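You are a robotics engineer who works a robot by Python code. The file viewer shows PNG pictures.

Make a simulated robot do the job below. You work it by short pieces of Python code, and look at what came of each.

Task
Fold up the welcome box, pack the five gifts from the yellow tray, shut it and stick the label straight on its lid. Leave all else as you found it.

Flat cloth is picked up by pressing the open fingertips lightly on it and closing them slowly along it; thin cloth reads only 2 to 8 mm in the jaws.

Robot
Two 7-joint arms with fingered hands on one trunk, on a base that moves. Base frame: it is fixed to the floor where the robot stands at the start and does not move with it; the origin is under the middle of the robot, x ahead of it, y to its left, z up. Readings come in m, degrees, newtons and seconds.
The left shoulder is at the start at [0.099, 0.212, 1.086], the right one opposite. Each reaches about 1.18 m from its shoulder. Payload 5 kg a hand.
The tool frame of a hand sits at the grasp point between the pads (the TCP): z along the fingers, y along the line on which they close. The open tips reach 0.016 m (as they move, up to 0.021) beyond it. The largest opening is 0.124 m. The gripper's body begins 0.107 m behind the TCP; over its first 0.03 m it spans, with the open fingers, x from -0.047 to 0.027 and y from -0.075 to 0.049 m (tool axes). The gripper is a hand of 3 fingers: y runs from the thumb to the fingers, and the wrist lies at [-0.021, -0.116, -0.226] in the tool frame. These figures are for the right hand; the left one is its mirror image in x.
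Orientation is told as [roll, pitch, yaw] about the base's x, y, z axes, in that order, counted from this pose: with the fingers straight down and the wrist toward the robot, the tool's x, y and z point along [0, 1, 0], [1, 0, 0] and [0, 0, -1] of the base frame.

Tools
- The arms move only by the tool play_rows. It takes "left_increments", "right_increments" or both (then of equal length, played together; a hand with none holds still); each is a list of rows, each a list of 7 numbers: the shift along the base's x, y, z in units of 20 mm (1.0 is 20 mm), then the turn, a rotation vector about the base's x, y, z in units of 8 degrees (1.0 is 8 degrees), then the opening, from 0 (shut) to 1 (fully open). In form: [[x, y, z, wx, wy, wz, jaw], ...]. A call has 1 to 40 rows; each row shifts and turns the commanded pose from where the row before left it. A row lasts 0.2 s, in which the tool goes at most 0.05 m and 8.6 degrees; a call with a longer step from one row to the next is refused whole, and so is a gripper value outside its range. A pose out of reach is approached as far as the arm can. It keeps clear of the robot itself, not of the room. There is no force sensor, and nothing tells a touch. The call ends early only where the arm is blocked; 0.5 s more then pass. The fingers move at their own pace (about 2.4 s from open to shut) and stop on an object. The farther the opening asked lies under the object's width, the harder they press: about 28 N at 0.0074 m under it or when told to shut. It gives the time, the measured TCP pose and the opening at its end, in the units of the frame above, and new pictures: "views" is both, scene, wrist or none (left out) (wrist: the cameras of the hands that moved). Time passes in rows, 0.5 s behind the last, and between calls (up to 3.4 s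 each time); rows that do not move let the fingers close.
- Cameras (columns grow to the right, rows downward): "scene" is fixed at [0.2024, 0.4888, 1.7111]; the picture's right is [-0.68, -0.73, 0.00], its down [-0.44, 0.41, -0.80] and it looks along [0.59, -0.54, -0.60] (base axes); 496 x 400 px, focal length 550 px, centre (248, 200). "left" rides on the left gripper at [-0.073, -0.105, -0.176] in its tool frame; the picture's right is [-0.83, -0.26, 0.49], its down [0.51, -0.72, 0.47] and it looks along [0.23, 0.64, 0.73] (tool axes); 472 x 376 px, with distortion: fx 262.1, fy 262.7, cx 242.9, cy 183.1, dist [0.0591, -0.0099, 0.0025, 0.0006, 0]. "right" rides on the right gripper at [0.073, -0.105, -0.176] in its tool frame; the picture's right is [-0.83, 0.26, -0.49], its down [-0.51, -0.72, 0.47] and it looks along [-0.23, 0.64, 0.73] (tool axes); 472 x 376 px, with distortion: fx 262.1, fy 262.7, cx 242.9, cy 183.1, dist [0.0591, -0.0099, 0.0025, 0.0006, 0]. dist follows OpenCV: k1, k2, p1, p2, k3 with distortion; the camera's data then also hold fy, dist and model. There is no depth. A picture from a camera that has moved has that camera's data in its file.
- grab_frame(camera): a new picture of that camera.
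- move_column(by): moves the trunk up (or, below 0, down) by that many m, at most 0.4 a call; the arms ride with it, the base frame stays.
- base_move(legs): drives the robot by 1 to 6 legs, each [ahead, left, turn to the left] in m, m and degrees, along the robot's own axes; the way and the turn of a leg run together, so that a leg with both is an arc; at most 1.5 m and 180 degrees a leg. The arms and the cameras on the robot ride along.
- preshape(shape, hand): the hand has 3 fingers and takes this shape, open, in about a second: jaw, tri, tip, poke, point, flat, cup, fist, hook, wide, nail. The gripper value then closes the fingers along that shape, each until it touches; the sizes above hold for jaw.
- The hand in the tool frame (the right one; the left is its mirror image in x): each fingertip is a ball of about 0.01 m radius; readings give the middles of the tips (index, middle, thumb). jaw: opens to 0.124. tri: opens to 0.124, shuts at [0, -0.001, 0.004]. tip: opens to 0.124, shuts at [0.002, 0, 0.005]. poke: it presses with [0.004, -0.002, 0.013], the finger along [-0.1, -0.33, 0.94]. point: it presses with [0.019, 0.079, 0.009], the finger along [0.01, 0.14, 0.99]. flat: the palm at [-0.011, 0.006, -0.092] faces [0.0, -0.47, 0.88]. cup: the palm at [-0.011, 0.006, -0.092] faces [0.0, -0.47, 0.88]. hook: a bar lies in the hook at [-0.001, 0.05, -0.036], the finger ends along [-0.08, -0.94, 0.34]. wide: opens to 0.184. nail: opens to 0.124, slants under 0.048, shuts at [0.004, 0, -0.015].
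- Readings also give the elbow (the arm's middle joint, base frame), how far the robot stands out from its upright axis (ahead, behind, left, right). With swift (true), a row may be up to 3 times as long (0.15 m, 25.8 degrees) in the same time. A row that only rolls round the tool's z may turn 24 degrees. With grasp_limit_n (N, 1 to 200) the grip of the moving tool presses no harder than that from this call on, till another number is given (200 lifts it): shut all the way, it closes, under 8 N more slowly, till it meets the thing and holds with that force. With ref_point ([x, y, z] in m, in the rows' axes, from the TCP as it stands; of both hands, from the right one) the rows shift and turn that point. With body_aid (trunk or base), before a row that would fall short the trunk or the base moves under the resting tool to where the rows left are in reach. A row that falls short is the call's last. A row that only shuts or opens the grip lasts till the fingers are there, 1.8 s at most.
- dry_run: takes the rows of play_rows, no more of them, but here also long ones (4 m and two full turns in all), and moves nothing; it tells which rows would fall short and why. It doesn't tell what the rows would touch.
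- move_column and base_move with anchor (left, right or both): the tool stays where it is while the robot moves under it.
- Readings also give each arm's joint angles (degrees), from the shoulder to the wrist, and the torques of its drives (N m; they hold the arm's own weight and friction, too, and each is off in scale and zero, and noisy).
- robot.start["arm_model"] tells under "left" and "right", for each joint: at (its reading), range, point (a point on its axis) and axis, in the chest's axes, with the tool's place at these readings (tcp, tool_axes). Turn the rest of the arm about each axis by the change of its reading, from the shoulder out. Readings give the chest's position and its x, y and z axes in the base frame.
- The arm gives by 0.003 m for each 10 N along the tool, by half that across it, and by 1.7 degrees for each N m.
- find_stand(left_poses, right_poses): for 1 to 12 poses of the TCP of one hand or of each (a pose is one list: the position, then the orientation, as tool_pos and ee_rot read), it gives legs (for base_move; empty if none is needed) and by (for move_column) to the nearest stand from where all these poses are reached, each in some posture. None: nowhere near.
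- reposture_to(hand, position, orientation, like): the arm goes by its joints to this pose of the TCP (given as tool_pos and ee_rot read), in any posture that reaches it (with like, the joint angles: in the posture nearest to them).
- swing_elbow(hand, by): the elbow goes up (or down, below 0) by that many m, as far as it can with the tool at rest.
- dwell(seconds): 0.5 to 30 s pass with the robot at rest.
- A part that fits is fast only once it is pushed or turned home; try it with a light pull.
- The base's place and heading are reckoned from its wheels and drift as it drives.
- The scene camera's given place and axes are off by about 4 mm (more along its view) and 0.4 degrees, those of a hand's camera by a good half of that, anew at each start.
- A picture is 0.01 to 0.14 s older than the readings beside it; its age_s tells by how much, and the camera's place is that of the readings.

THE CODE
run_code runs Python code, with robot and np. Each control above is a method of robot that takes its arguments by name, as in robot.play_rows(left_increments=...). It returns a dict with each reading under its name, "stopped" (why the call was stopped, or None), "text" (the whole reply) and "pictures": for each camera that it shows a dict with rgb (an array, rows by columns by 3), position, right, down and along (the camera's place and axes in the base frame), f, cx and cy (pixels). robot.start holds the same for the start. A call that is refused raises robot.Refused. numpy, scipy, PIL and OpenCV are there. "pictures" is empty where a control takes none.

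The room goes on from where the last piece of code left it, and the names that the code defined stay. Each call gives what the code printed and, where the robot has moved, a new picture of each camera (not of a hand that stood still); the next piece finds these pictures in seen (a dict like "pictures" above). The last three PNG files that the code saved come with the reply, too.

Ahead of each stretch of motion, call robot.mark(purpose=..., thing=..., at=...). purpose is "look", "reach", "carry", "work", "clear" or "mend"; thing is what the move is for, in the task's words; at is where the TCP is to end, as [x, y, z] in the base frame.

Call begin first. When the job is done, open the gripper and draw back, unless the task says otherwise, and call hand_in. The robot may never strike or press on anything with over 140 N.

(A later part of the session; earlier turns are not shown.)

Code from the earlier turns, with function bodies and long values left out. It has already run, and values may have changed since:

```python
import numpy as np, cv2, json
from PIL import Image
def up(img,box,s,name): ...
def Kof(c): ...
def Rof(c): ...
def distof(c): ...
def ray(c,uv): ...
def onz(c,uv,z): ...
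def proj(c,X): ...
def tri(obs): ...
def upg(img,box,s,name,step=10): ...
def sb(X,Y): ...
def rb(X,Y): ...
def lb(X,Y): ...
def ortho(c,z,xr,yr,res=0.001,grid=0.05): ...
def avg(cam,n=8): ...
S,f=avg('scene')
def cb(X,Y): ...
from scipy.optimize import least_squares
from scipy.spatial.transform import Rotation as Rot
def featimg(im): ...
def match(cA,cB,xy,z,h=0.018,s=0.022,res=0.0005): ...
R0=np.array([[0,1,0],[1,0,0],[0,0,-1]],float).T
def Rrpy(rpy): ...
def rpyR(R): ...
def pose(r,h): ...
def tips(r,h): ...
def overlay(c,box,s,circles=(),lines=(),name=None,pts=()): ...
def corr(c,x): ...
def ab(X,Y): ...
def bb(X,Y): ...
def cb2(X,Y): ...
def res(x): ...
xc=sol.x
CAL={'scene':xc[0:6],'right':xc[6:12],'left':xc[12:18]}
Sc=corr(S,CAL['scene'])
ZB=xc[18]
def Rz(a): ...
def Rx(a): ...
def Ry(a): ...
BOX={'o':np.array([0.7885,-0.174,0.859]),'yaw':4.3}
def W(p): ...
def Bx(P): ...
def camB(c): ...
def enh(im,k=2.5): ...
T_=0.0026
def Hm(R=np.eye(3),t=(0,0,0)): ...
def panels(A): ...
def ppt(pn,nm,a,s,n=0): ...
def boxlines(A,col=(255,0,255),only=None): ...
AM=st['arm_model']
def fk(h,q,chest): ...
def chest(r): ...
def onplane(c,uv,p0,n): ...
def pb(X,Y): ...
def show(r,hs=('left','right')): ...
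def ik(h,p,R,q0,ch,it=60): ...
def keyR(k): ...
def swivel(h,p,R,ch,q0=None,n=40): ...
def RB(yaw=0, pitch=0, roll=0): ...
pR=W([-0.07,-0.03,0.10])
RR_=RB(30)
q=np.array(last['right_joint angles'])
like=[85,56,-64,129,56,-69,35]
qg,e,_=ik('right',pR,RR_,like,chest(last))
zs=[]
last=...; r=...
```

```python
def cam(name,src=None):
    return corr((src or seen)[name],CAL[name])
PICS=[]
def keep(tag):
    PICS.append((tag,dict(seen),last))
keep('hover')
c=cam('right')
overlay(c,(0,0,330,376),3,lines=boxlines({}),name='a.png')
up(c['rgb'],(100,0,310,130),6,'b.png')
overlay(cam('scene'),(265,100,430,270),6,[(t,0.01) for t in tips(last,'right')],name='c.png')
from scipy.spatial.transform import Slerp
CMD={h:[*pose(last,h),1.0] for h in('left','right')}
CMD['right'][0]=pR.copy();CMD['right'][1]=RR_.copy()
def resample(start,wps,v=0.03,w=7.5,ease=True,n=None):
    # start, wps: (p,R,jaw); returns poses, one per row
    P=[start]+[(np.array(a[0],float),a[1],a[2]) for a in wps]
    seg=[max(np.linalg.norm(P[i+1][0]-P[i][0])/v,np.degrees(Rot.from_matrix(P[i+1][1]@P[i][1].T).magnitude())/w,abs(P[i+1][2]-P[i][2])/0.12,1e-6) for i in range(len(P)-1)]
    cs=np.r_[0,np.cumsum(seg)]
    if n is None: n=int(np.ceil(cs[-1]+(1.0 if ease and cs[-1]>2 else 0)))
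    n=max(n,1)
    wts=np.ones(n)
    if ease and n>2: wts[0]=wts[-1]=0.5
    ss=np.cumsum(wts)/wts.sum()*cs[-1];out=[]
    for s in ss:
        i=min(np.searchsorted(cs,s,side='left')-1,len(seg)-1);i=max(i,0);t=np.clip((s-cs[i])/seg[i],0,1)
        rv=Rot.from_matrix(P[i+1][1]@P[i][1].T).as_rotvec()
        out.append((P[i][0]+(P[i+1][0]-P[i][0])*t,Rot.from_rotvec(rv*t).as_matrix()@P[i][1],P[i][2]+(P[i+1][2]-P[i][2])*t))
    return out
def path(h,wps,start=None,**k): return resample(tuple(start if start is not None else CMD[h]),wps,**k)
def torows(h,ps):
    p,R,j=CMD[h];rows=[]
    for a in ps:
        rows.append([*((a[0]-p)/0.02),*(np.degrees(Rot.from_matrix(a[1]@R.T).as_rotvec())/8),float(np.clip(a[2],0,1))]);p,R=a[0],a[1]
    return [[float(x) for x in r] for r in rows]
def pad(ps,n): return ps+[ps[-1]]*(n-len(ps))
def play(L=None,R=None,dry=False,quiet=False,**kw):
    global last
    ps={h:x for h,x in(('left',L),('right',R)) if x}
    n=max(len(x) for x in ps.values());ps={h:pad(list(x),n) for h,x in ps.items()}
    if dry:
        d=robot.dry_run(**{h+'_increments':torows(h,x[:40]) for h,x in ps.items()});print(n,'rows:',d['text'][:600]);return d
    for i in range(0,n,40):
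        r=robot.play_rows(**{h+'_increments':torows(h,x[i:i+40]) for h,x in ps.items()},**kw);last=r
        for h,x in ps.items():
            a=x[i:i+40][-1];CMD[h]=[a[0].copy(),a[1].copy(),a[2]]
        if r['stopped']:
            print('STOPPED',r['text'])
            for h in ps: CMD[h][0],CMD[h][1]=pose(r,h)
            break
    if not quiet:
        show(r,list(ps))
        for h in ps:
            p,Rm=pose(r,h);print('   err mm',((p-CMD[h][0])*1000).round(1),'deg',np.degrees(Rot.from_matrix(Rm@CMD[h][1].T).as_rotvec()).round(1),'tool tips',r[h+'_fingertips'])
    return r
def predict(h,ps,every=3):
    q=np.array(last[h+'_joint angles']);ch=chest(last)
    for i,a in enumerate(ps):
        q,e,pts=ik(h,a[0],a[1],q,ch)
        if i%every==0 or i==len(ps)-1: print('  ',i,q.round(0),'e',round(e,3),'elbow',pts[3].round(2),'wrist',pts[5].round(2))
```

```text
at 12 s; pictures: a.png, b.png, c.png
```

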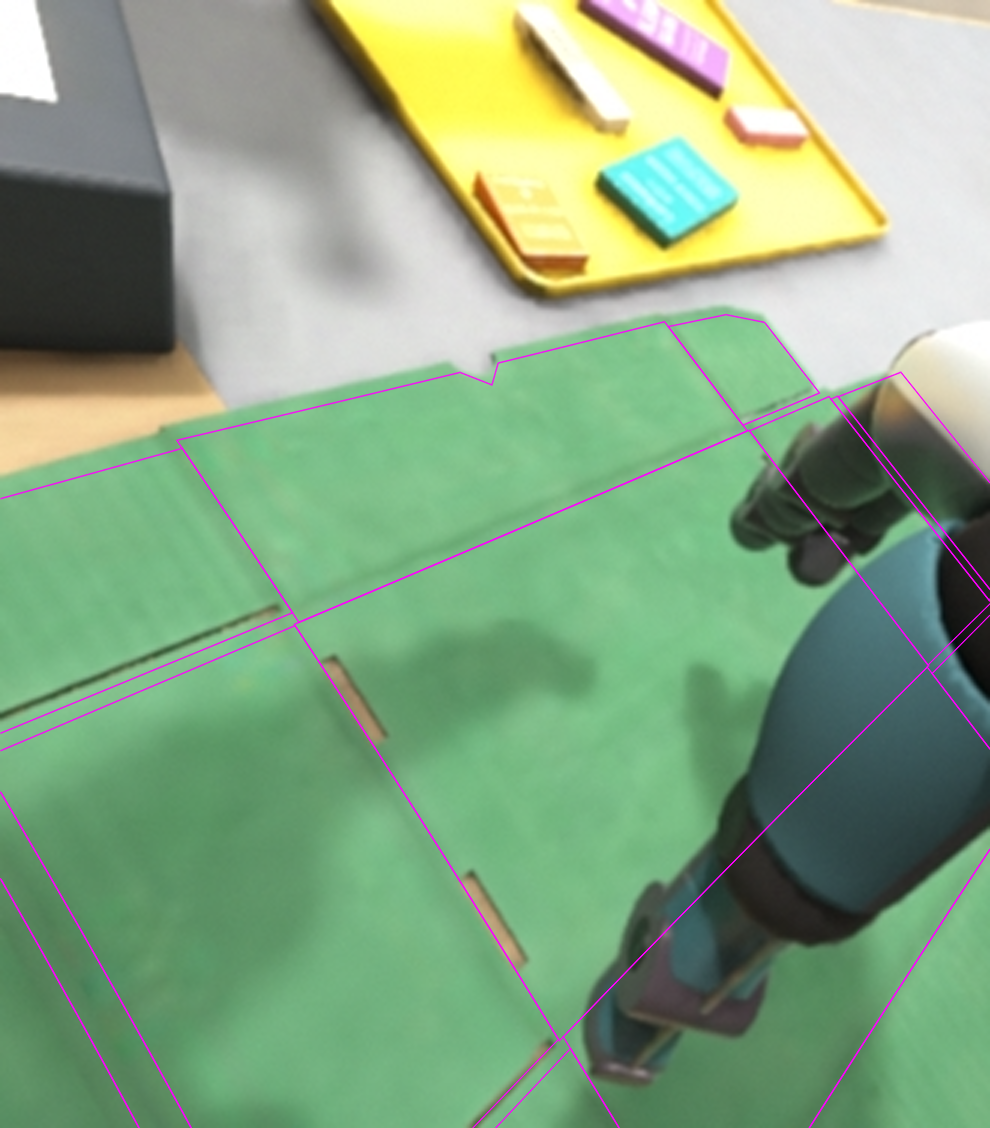

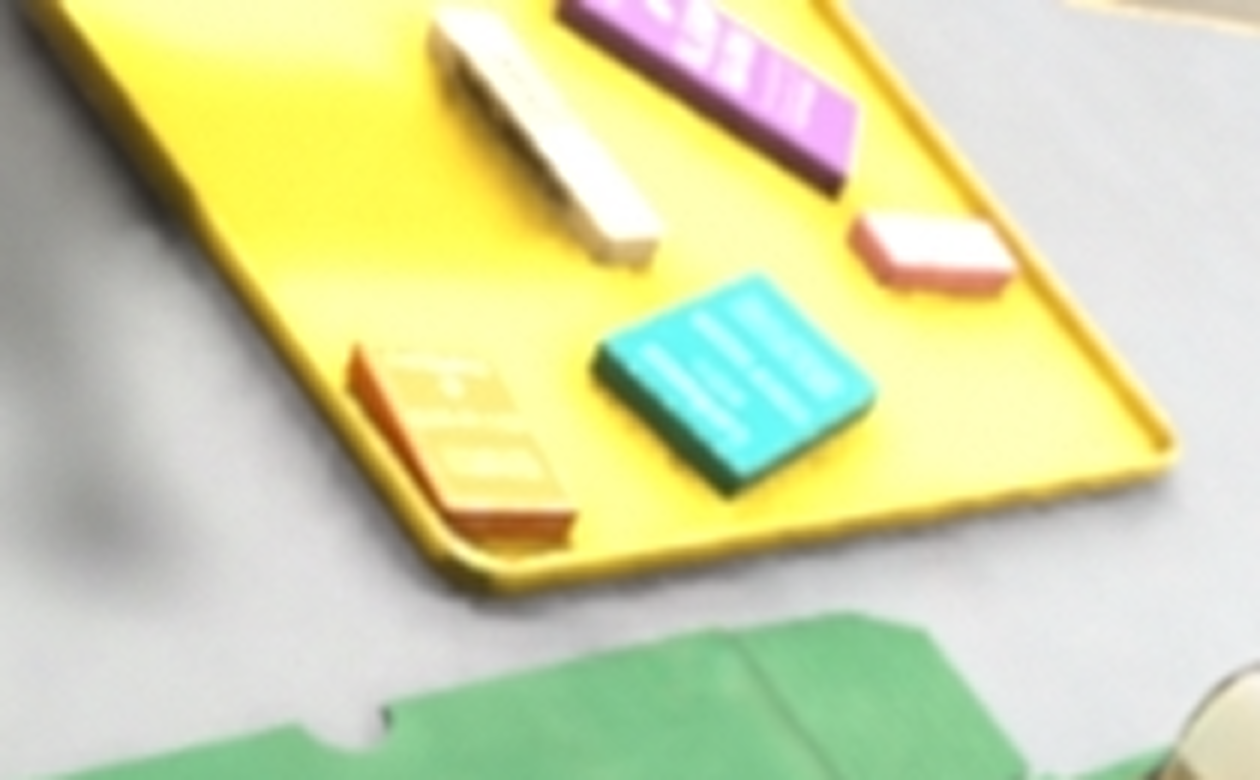

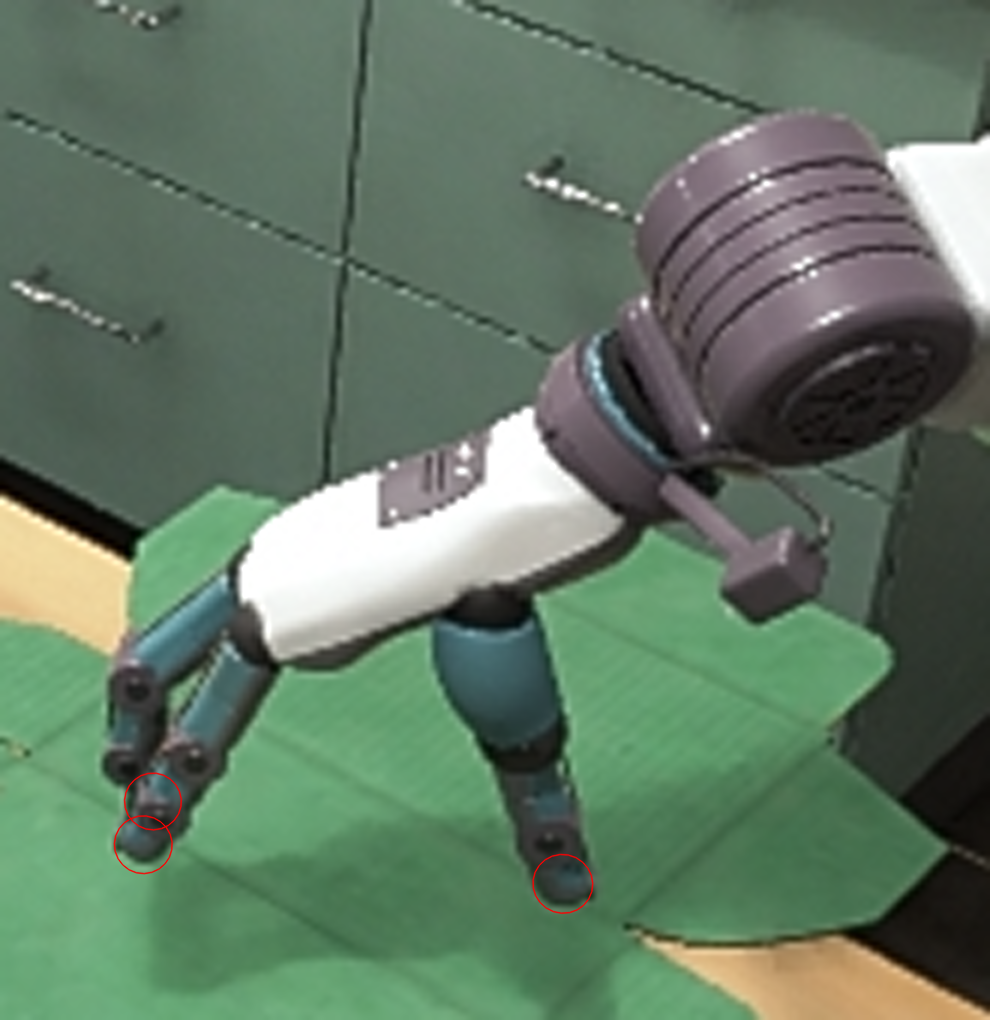

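```python
R1=dict(seen['right']);r1=last
ptsB={'notch':(0,0.15),'slotNL':(-0.116,0.041),'slotNR':(-0.116,-0.041),'slitNL':(-0.125,0.081),'earFLo':(0.18,0.146),'earFLi':(0.194,0.085),'innFL':(0.28,0.074),'slitNR':(-0.125,-0.081)}
obs2=[]
for k,p in ptsB.items():
    xy=W([*p,0])[:2];q,m=match(Sc,corr(R1,CAL['right']),xy,ZB,h=0.02 if 'slot' in k else 0.014,s=0.014)
    print(k,((q-xy)*1000).round(1),round(m,2))
    obs2.append((k,proj(Sc,[*xy,ZB])[0],proj(corr(R1,CAL['right']),[*q,ZB])[0],m))
Image.fromarray(np.hstack([enh(ortho(camB(corr(R1,CAL['right'])),0.0026,(-0.25,0.3),(-0.12,0.2),0.0005,0.05)),enh(ortho(camB(Sc),0.0026,(-0.25,0.3),(-0.12,0.2),0.0005,0.05))])).save('a.png')
```

```text
notch [-1.5  4. ] 0.99
slotNL [-3.  3.] 0.96
slotNR [-3.   2.5] 0.96
slitNL [-3.5  4. ] 0.81
earFLo [-1.5  5. ] 1.0
earFLi [-1.   3.5] 0.98
innFL [ 5.5 13.5] 0.72
slitNR [-4.5  7. ] 0.49
at 12 s; pictures: a.png
```

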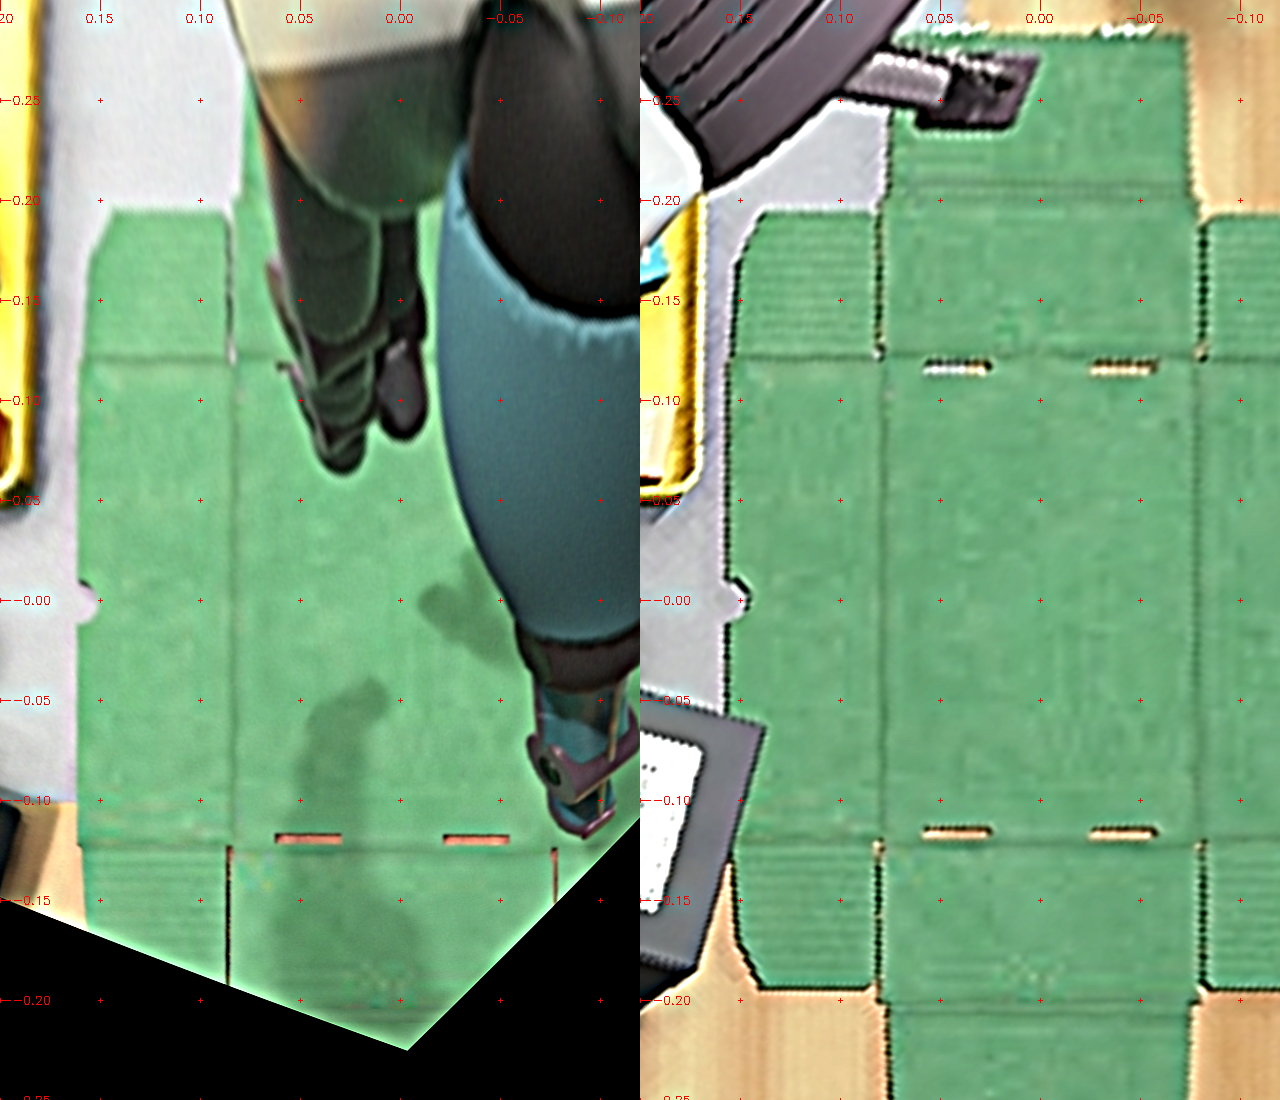

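```python
def shiftcam(c,d):
    c=dict(c);R=Rz(np.degrees(d[2]));o=np.array([0.1,-0.09,0])
    c['position']=o+R@(np.array(c['position'])-o)+[d[0],d[1],0]
    for k in('right','down','along'): c[k]=R@np.array(c[k])
    return c
tR1=tips(r1,'right')
def cc(X,Y): return np.array([265+(X+.5)/6-.5,100+(Y+.5)/6-.5])
def res2(x):
    r=[res(x[:19]),x[19:21]/0.003,x[21:22]/np.radians(.25)]
    cs=shiftcam(corr(S,x[0:6]),x[19:22]);cr=corr(R1,x[6:12])
    for k,a,b,m in obs2:
        if m>0.8: r.append((onz(cs,a,x[18])-onz(cr,b,x[18]))[:2]/0.0008)
    r.append((proj(cs,tR1[[0,2]])-[cc(143,838),cc(565,880)]).ravel()/0.6)
    return np.concatenate(r)
sol=least_squares(res2,np.r_[xc,0,0,0],x_scale=0.003,loss='soft_l1');x2=sol.x
print((x2[:18].reshape(3,6)*[1000,1000,1000,57.3,57.3,57.3]).round(2),x2[18],x2[19:]*[1000,1000,57.3]);print(res2(x2).round(1))
oldS=Sc
CAL={'scene':x2[0:6],'right':x2[6:12],'left':x2[12:18]};ODO=x2[19:22].copy()
def cam(name,src=None):
    c=corr((src or seen)[name],CAL[name]);return shiftcam(c,ODO) if name=='scene' else c
Sc=shiftcam(corr(S,CAL['scene']),ODO)
a,b=[onz(Sc,proj(oldS,W([u,0,T_]))[0],x2[18]) for u in(-0.12,0.12)]
BOX['o']=(a+b)/2-[0,0,T_];BOX['yaw']=np.degrees(np.arctan2(*(b-a)[[1,0]]));print(BOX,np.linalg.norm(b-a))
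overlay(cam('right'),(0,80,330,376),3,lines=boxlines({}),name='a.png');
```

```text
[[ 1.34 -3.01 -0.21  0.39 -0.13 -0.24]
 [ 1.    0.23  0.53 -0.17  0.1  -0.17]
 [ 0.48  1.54 -0.81  0.06 -0.08 -0.02]] 0.8625575818551942 [-2.39830016  2.00014633  0.11427514]
[ 0.4 -1.  -0.1  1.3 -0.4 -0.8  0.6  0.1  0.3 -0.8  0.5 -0.9  0.3  0.9
 -0.5  0.3 -0.4 -0.1 -0.2  0.5  0.3  0.8  0.   0.5  2.4  0.6  0.1 -0.9
 -1.3  1.   0.3 -0.4 -0.1 -4.5  0.4  0.2 -0.3 -0.6  0.2 -0.  -0.5 -0.1
  0.  -0.1  0.   0.   0.1 -0.2 -0.5 -1.2 -1.   0.8  0.1  0.9 -0.3 -0.4
  0.   0.9 -0.8  0.7  0.5 -1.  -0.1  0.4  0.4  0.5  0.4  1.  -0.6 -0.1
 -1.1 -0.3  0.4  0.4 -0.1 -0.7 -0.7]
{'o': array([ 0.78565709, -0.16996474,  0.85995758]), 'yaw': np.float64(4.4449342765943225)} 0.2395755005153333
at 12 s; pictures: a.png
```

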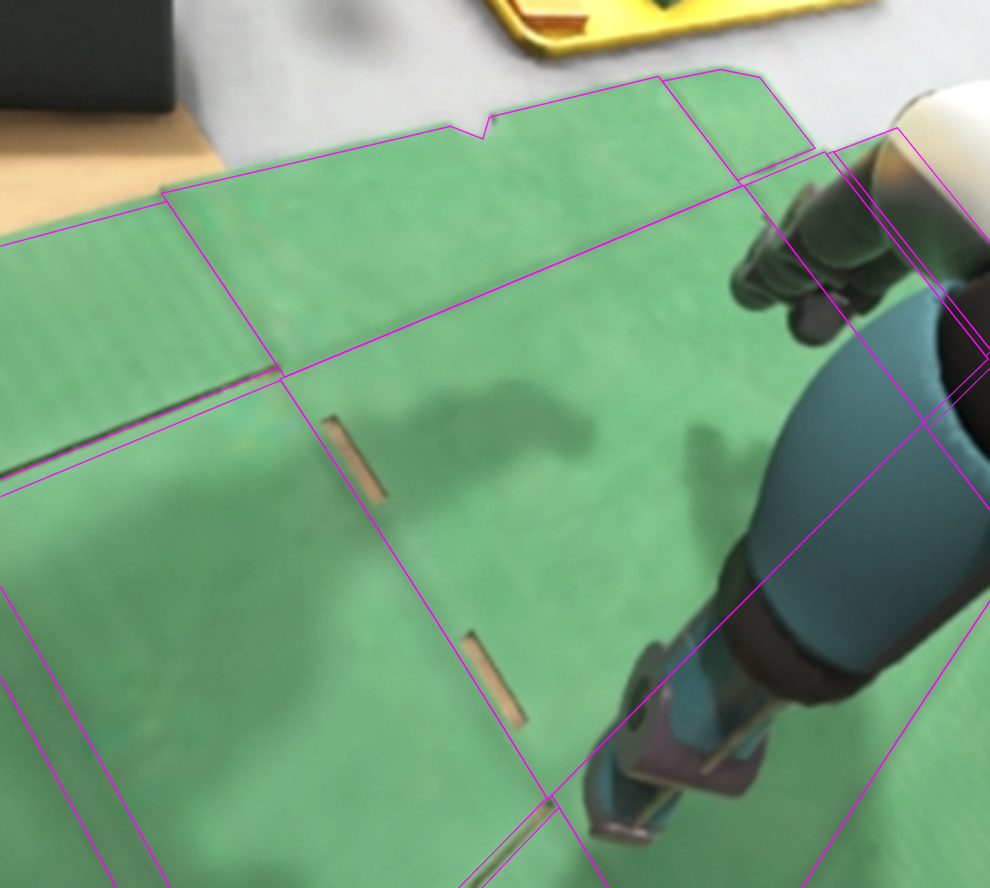

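```python
robot.mark(purpose='reach',thing='front wall of the welcome box',at=W([0.025,0.15,0.04]).tolist())
r=robot.preshape(shape='nail',hand='left');last=r;print(r['left_fingertips'],r['left_width'],r['left_shape'])
Lp=path('left',[(W([0.035,0.21,0.10]),RB(-62,7),0.45),(W([0.025,0.15,0.04]),RB(-90,10),0.25)])
Rp=path('right',[(W([-0.07,-0.03,0.032]),RB(30),0.4)],n=len(Lp))
predict('left',Lp);play(Lp,Rp,dry=True);
```

```text
[[-0.0012, 0.0707, 0.0032], [0.0134, -0.0029, -0.0538], [-0.0001, -0.0711, 0.0018]] 0.1162 nail
   0 [ 64.  45. -24. 117.  42. -93.  33.] e 0.0 elbow [0.42 0.45 1.  ] wrist [0.71 0.21 1.23]
   3 [ 63.  44. -26. 117.  52. -83.  17.] e 0.0 elbow [0.41 0.45 0.99] wrist [0.71 0.2  1.2 ]
   6 [ 63.  42. -28. 114.  63. -77.  -3.] e 0.0 elbow [0.42 0.43 0.98] wrist [0.73 0.19 1.18]
   9 [ 64.  38. -32. 108.  75. -76. -25.] e 0.0 elbow [0.44 0.4  0.97] wrist [0.77 0.16 1.15]
   12 [ 66.  34. -35. 100.  84. -79. -44.] e 0.0 elbow [0.46 0.37 0.95] wrist [0.81 0.14 1.1 ]
13 rows: every row is in reach
left fingertips at the last pose, as now bent (base frame): [[0.803, -0.088, 0.909], [0.811, -0.004, 0.953], [0.793, 0.052, 0.885]]
right fingertips at the last pose, as now bent (base frame): [[0.772, -0.158, 0.888], [0.787, -0.178, 0.887], [0.659, -0.246, 0.89]]
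at 13 s; pictures: scene, left
```

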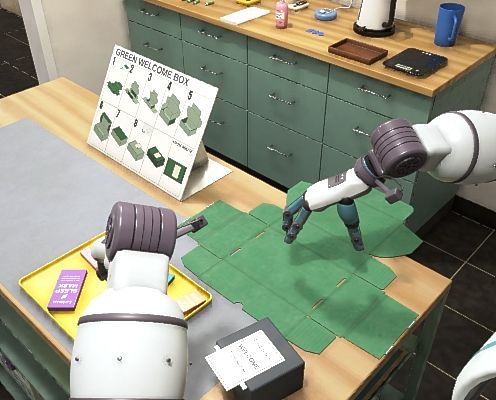

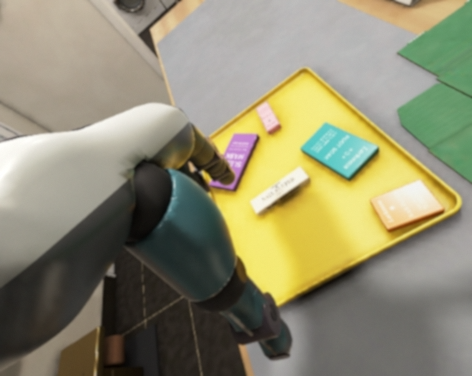

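```python
r=robot.swing_elbow(hand='left',by=0.12);last=r;show(r,['left'])
CMD['left'][0],CMD['left'][1]=pose(r,'left')
Lp=path('left',[(W([0.035,0.21,0.10]),RB(-62,7),0.45),(W([0.025,0.15,0.04]),RB(-90,10),0.25)])
Rp=path('right',[(W([-0.07,-0.03,0.032]),RB(30),0.4)],n=len(Lp))
play(Lp,Rp);
```

```text
t 16.4 stopped None
left W [0.8286 0.192  1.0031] B [0.0709 0.3575 0.1431] rpy [0.2, 0.0, 0.1] w 0.1168 nail q [81.4, 59.1, -50.1, 117.0, 50.5, -81.1, 48.5] elb [0.4119, 0.519, 1.1149]
   tipsB [[0.1413, 0.3521, 0.1396], [0.0675, 0.371, 0.2003], [-0.0, 0.3628, 0.1413]] tau [30.02, 10.11, 15.8, 4.37, -0.79, 0.97, 0.17]
t 19.5 stopped None
left W [ 0.7993 -0.0186  0.8996] B [0.0253 0.1499 0.0396] rpy [-0.2, -10.2, -85.7] w 0.034 nail q [78.7, 43.4, -56.2, 99.5, 96.4, -63.7, -44.7] elb [0.484, 0.4299, 1.0453]
   tipsB [[0.021, 0.1262, 0.057], [0.0384, 0.1632, 0.0939], [0.0225, 0.1799, 0.051]] tau [35.59, 5.77, 15.85, 7.39, 0.98, 0.95, 0.32]
right W [ 0.7198 -0.2047  0.8921] B [-0.0684 -0.0295  0.0321] rpy [0.0, -0.1, 34.4] w 0.051 jaw q [78.2, 55.1, -64.5, 126.9, 49.1, -65.3, 34.7] elb [0.4234, -0.6738, 1.076]
   tipsB [[-0.044, -0.0056, 0.0274], [-0.0317, -0.0255, 0.0277], [-0.0988, -0.047, 0.0288]] tau [27.14, 12.96, 14.35, 5.08, -0.37, 1.13, 0.17]
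   err mm [ 0.3 -0.1 -0.4] deg [-0.2  0.2 -0.2] tool tips [[-0.0043, 0.0264, -0.0129], [0.0128, -0.0036, -0.0558], [-0.003, -0.0276, -0.0165]]
   err mm [1.6 0.6 0.1] deg [ 0.1 -0.1 -0. ] tool tips [[0.0086, 0.033, 0.0048], [-0.0148, 0.0338, 0.0045], [0.0001, -0.0351, 0.0033]]
at 19 s; pictures: scene, right, left
```

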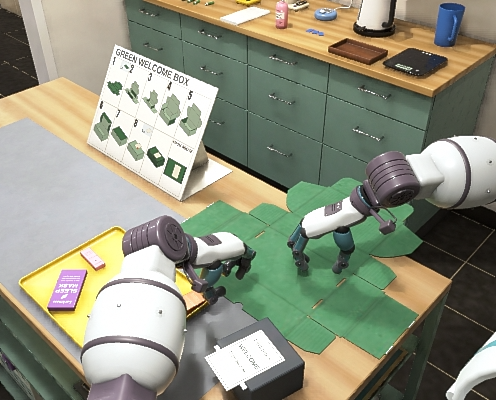

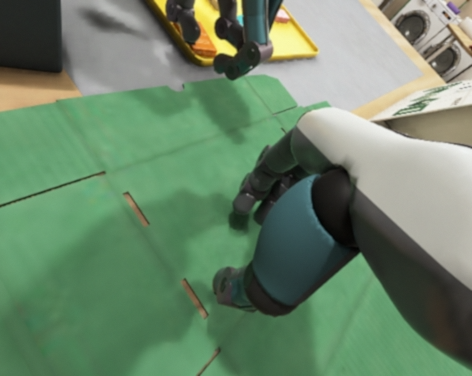

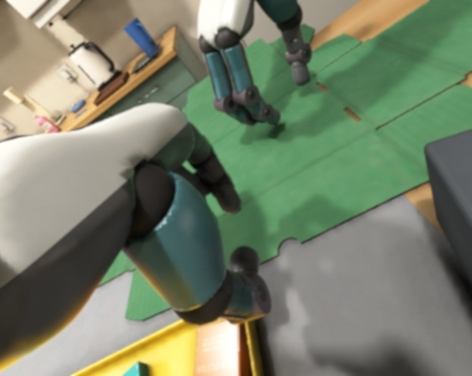

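```python
keep('nailhover')
tl=tips(last,'left')
overlay(cam('right'),(150,0,290,100),8,[(t,0.01) for t in tl],lines=boxlines({},only=['F']),name='a.png')
overlay(cam('left'),(150,110,400,350),4.5,[(t,0.01) for t in tl],lines=boxlines({},only=['F']),name='b.png')
up(seen['scene']['rgb'],(175,215,275,315),10,'c.png')
```

```text
at 19 s; pictures: a.png, b.png, c.png
```

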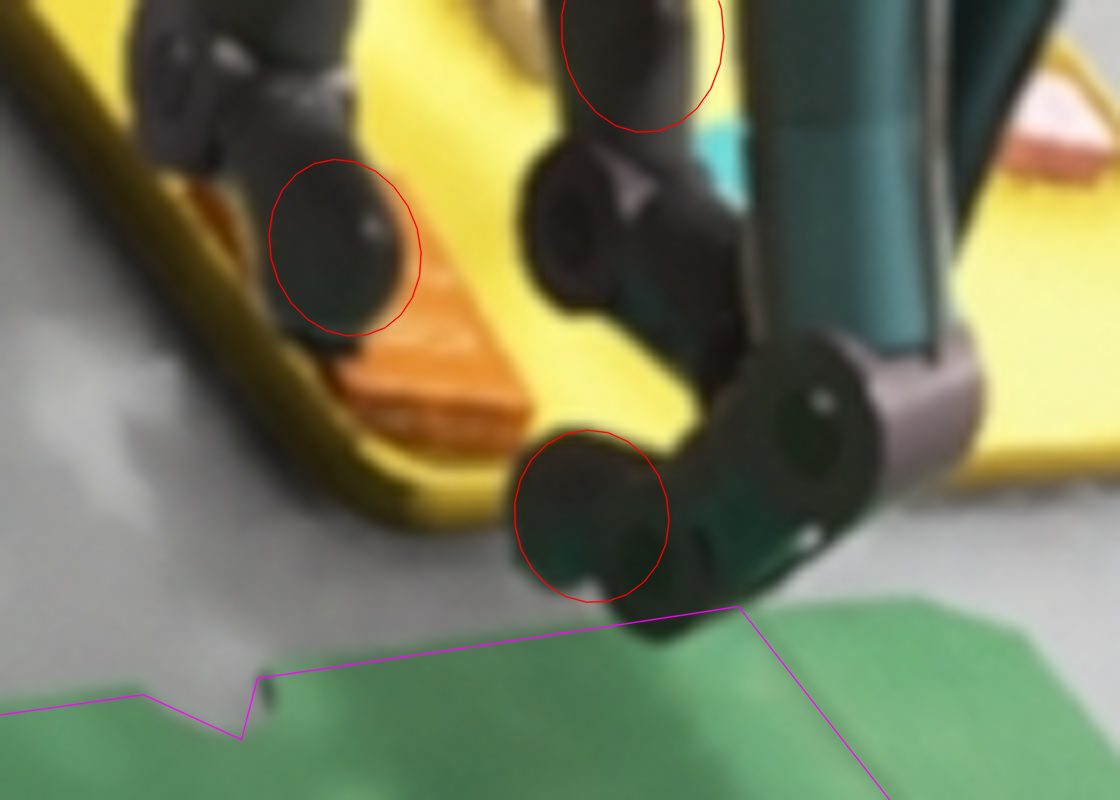

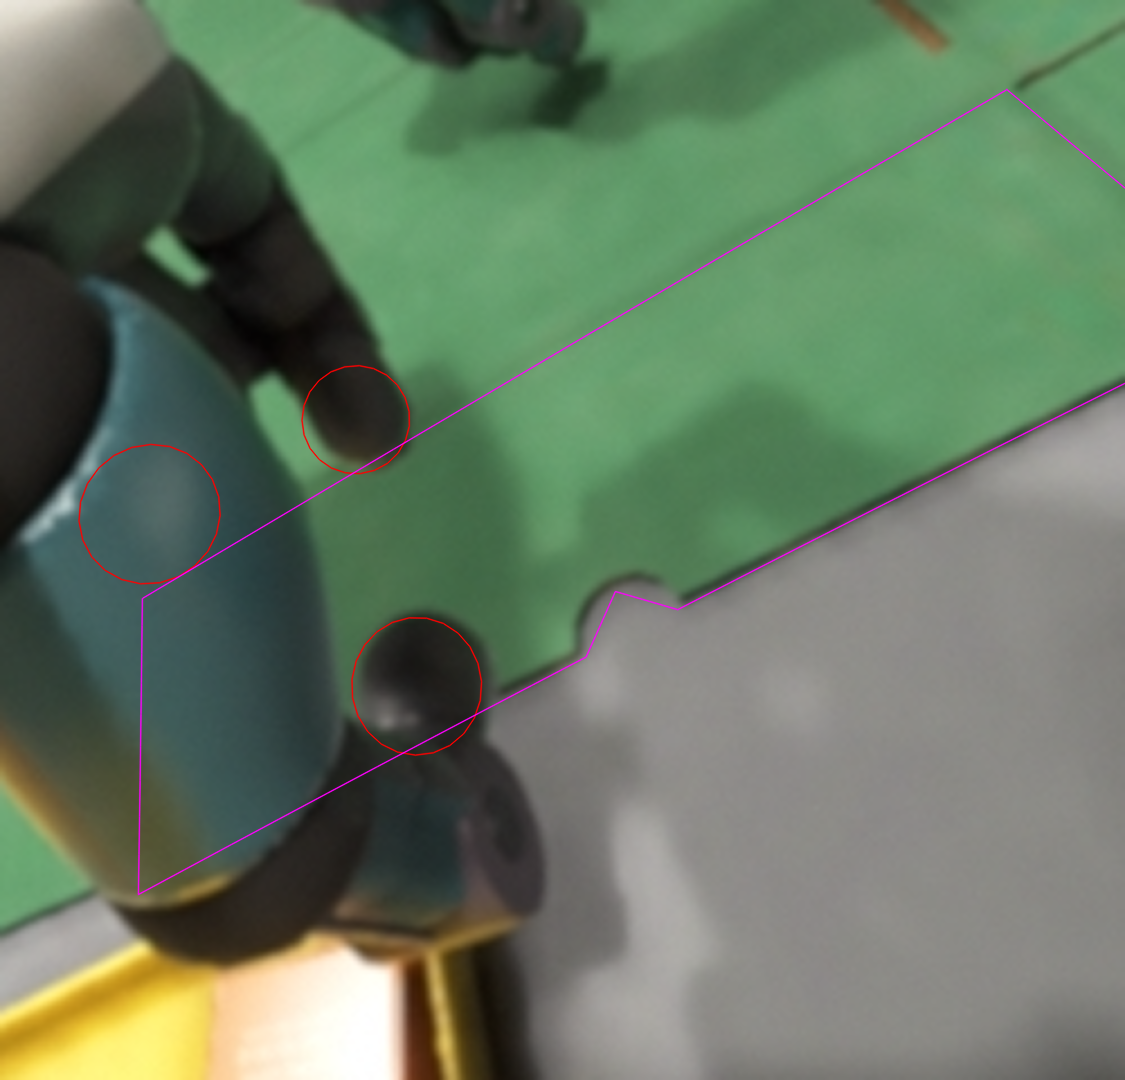

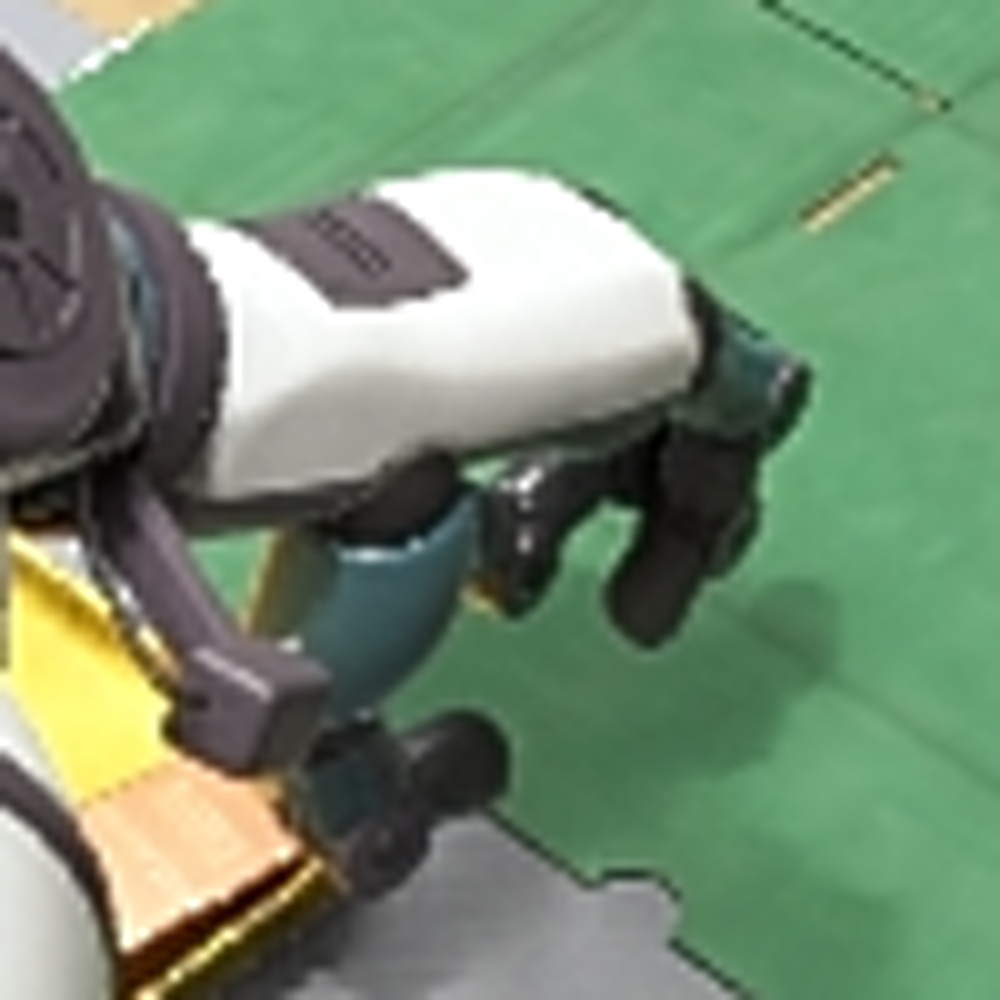

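```python
cR,cL,cS=cam('right'),cam('left'),cam('scene')
def px(box,s,X,Y): return np.array([box[0]+(X+.5)/s-.5,box[1]+(Y+.5)/s-.5])
A=lambda X,Y:px((150,0),8,X,Y);Bq=lambda X,Y:px((150,110),4.5,X,Y);C=lambda X,Y:px((175,215),10,X,Y)
p,R=pose(last,'left')
def tool(X): return ((X-p)@R).round(4)
X,e=tri([(cR,A(178,55)),(cL,Bq(505,820))]);print('IP cap',tool(X),e)
X,e=tri([(cR,A(328,243)),(cL,Bq(423,680))]);print('tip',tool(X),e)
X,e=tri([(cR,A(578,512)),(cL,Bq(358,412))]);print('itip',tool(X),e)
for nm,uv,tx in[('nail far',A(360,352),0.004),('nail near',A(285,338),-0.010),('iDIPcap',A(655,560),-0.013),('iPIPcap',A(810,440),-0.015)]:
    print(nm,tool(onplane(cR,uv,p+R[:,0]*tx,R[:,0])))
print(last['left_fingertips'])
im=cR['rgb'].astype(float);im=(255*(im/255)**0.55).astype(np.uint8);up(im,(160,0,250,90),12,'a.png')
```

```text
IP cap [-0.0133 -0.0542 -0.0257] [0.0006558703103243152, 0.0006558703103241581]
tip [-0.0051 -0.0281 -0.0171] [0.0005261709784089116, 0.0005261709784092356]
itip [-0.0062  0.0262 -0.0139] [0.0006266442243939019, 0.0006266442243940525]
nail far [ 0.004  -0.0276 -0.0027]
nail near [-0.01   -0.0275 -0.0047]
iDIPcap [-0.013   0.0444 -0.0194]
iPIPcap [-0.015   0.0598 -0.0441]
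[[-0.0043, 0.0264, -0.0129], [0.0128, -0.0036, -0.0558], [-0.003, -0.0276, -0.0165]]
at 19 s; pictures: a.png
```

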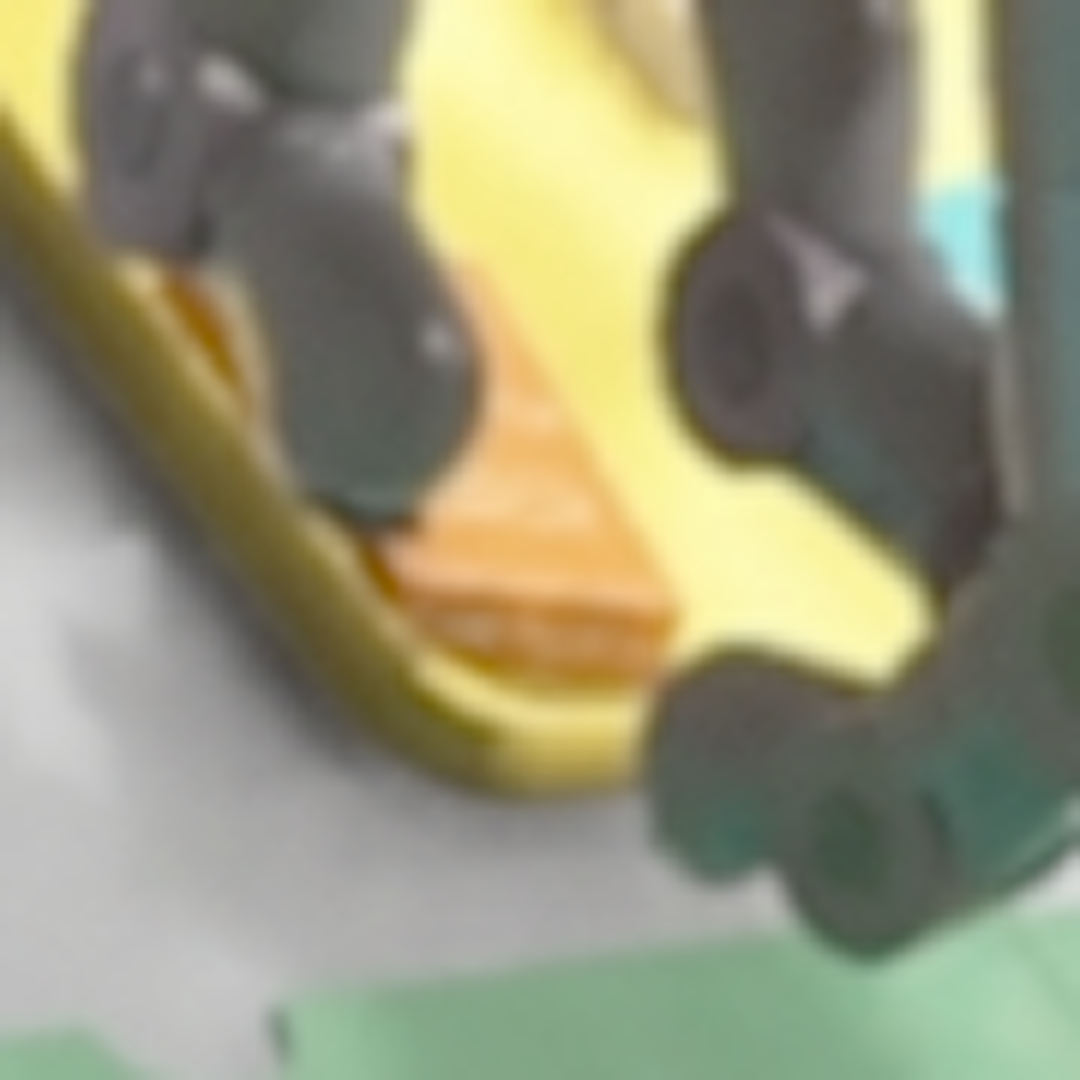

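```python
robot.mark(purpose='reach',thing='front wall of the welcome box',at=W([0.021,0.148,0.001]).tolist())
Lp=path('left',[(W([0.021,0.148,0.006]),RB(-90,7),0.25)],v=0.012)+[(W([0.021,0.148,0.001]),RB(-90,7),0.25)]
Rp=path('right',[(W([-0.07,-0.03,0.021]),RB(30,1),0.4)],n=3)+[(W([-0.07,-0.03,0.018]),RB(30,1),0.4),(W([-0.07,-0.03,0.015]),RB(30,1),0.4)]
play(Lp,Rp);
```

```text
t 21.0 stopped None
left W [ 0.7954 -0.021   0.8607] B [0.0213 0.1478 0.0007] rpy [-0.4, -7.2, -85.7] w 0.0315 nail q [77.4, 42.3, -58.2, 98.6, 92.7, -63.4, -44.2] elb [0.4821, 0.4237, 1.0311]
   tipsB [[0.017, 0.1247, 0.0189], [0.0344, 0.1585, 0.0566], [0.0188, 0.1762, 0.0145]] tau [35.9, 5.61, 15.29, 7.71, 0.91, 0.86, 0.22]
right W [ 0.7188 -0.2052  0.879 ] B [-0.0694 -0.0299  0.019 ] rpy [0.1, -0.5, 34.5] w 0.0474 jaw q [76.7, 55.2, -64.7, 126.5, 47.4, -63.9, 34.6] elb [0.4214, -0.6746, 1.0734]
   tipsB [[-0.0437, -0.0058, 0.0136], [-0.0325, -0.0258, 0.0141], [-0.0999, -0.0475, 0.0145]] tau [23.35, 11.23, 9.77, 3.19, -0.11, 0.28, 0.09]
   err mm [ 0.3 -0.2 -0.3] deg [-0.2  0.4 -0.2] tool tips [[-0.0043, 0.0252, -0.0151], [0.0127, -0.0037, -0.0569], [-0.0027, -0.0265, -0.0172]]
   err mm [0.6 0.1 4. ] deg [-0.2  0.5  0.1] tool tips [[0.008, 0.0343, 0.0058], [-0.0149, 0.0339, 0.0052], [0.0001, -0.0352, 0.0042]]
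at 21 s; pictures: scene, right, left
```

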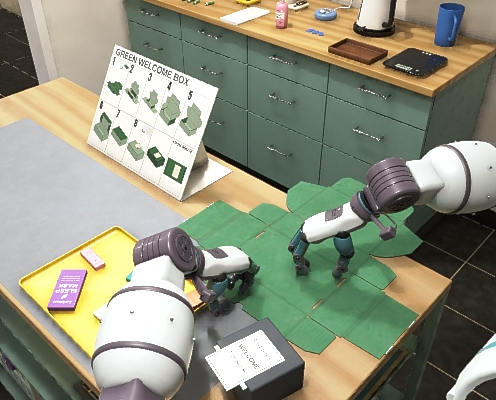

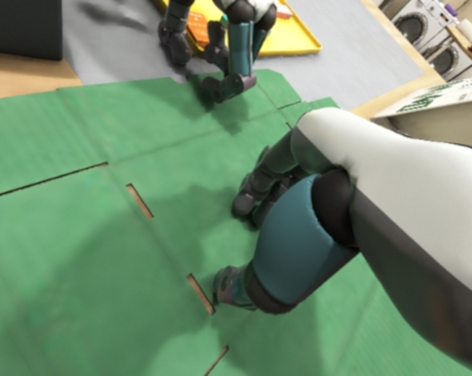

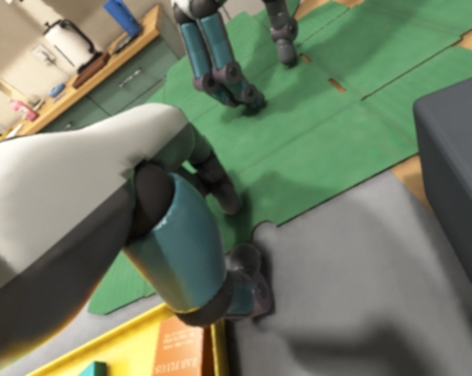

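```python
play([(W([0.021,0.146,-0.002]),RB(-90,7),0.25)]);
```

```text
t 21.7 stopped None
left W [ 0.7944 -0.0225  0.8581] B [ 0.0201  0.1463 -0.0019] rpy [-0.4, -7.3, -85.6] w 0.0315 nail q [77.3, 42.1, -58.3, 98.5, 92.5, -63.3, -44.2] elb [0.481, 0.42, 1.0309]
   tipsB [[0.0159, 0.1233, 0.0164], [0.0333, 0.1572, 0.054], [0.0176, 0.1748, 0.0119]] tau [36.13, 4.83, 15.11, 7.65, 1.08, 0.77, 0.14]
   err mm [-0.9  0.3  0.1] deg [-0.3  0.4 -0.1] tool tips [[-0.0043, 0.0252, -0.0151], [0.0127, -0.0037, -0.0569], [-0.0027, -0.0265, -0.0172]]
at 22 s; pictures: scene, right
```

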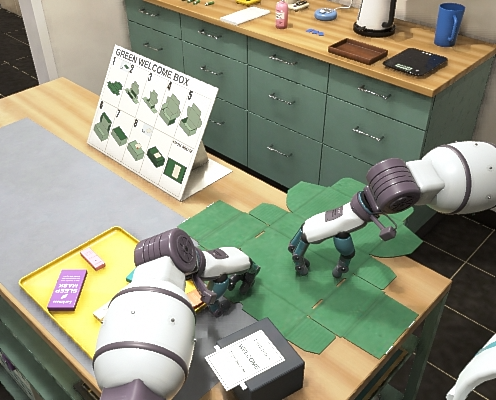

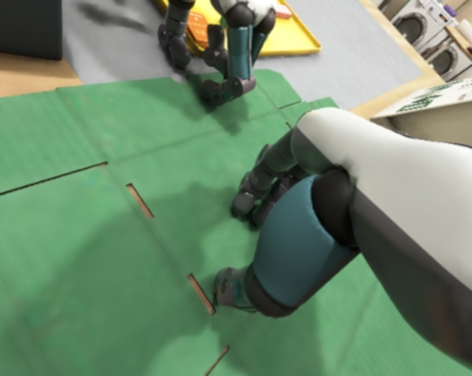

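```python
def at(pB,R,off,j): return (W(pB)-R@np.array(off,float),R,j)
TH_N=np.array([-0.0027,-0.0265,-0.0172])
robot.mark(purpose='work',thing='front wall of the welcome box (nail under its edge)',at=at([0.019,0.161,0.0098],RB(-90,10),TH_N,.25)[0].tolist())
Lp=[at([0.019,v,0.0098],RB(-90,p),TH_N,0.25) for v,p in[(0.173,9),(0.170,10),(0.167,10),(0.164,10),(0.161,10)]]
play(Lp);
cL=cam('left',robot.grab_frame(camera='left')['pictures']);cR=cam('right',robot.grab_frame(camera='right')['pictures'])
def gam(c,g=0.6):
    c=dict(c);c['rgb']=(255*(c['rgb']/255.)**g).astype(np.uint8);return c
overlay(gam(cL),(200,190,340,330),7,lines=boxlines({},only=['F']),name='a.png')
overlay(gam(cR),(140,10,270,120),8,lines=boxlines({},only=['F']),name='b.png');
```

```text
t 23.1 stopped None
left W [ 0.7966 -0.0347  0.8596] B [ 0.0214  0.134  -0.0004] rpy [0.0, -9.9, -85.6] w 0.0314 nail q [76.2, 41.4, -57.2, 98.3, 93.4, -61.6, -45.4] elb [0.4801, 0.4156, 1.021]
   tipsB [[0.0171, 0.1118, 0.0189], [0.0341, 0.1474, 0.0551], [0.0186, 0.1627, 0.0104]] tau [32.15, 1.99, 11.84, 8.85, 1.48, 1.17, 0.34]
   err mm [-0.5  2.1  2.2] deg [ 0.1  0.  -0. ] tool tips [[-0.0043, 0.0252, -0.0151], [0.0127, -0.0037, -0.0569], [-0.0028, -0.0264, -0.0155]]
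at 23 s; pictures: scene, left, a.png, b.png
```

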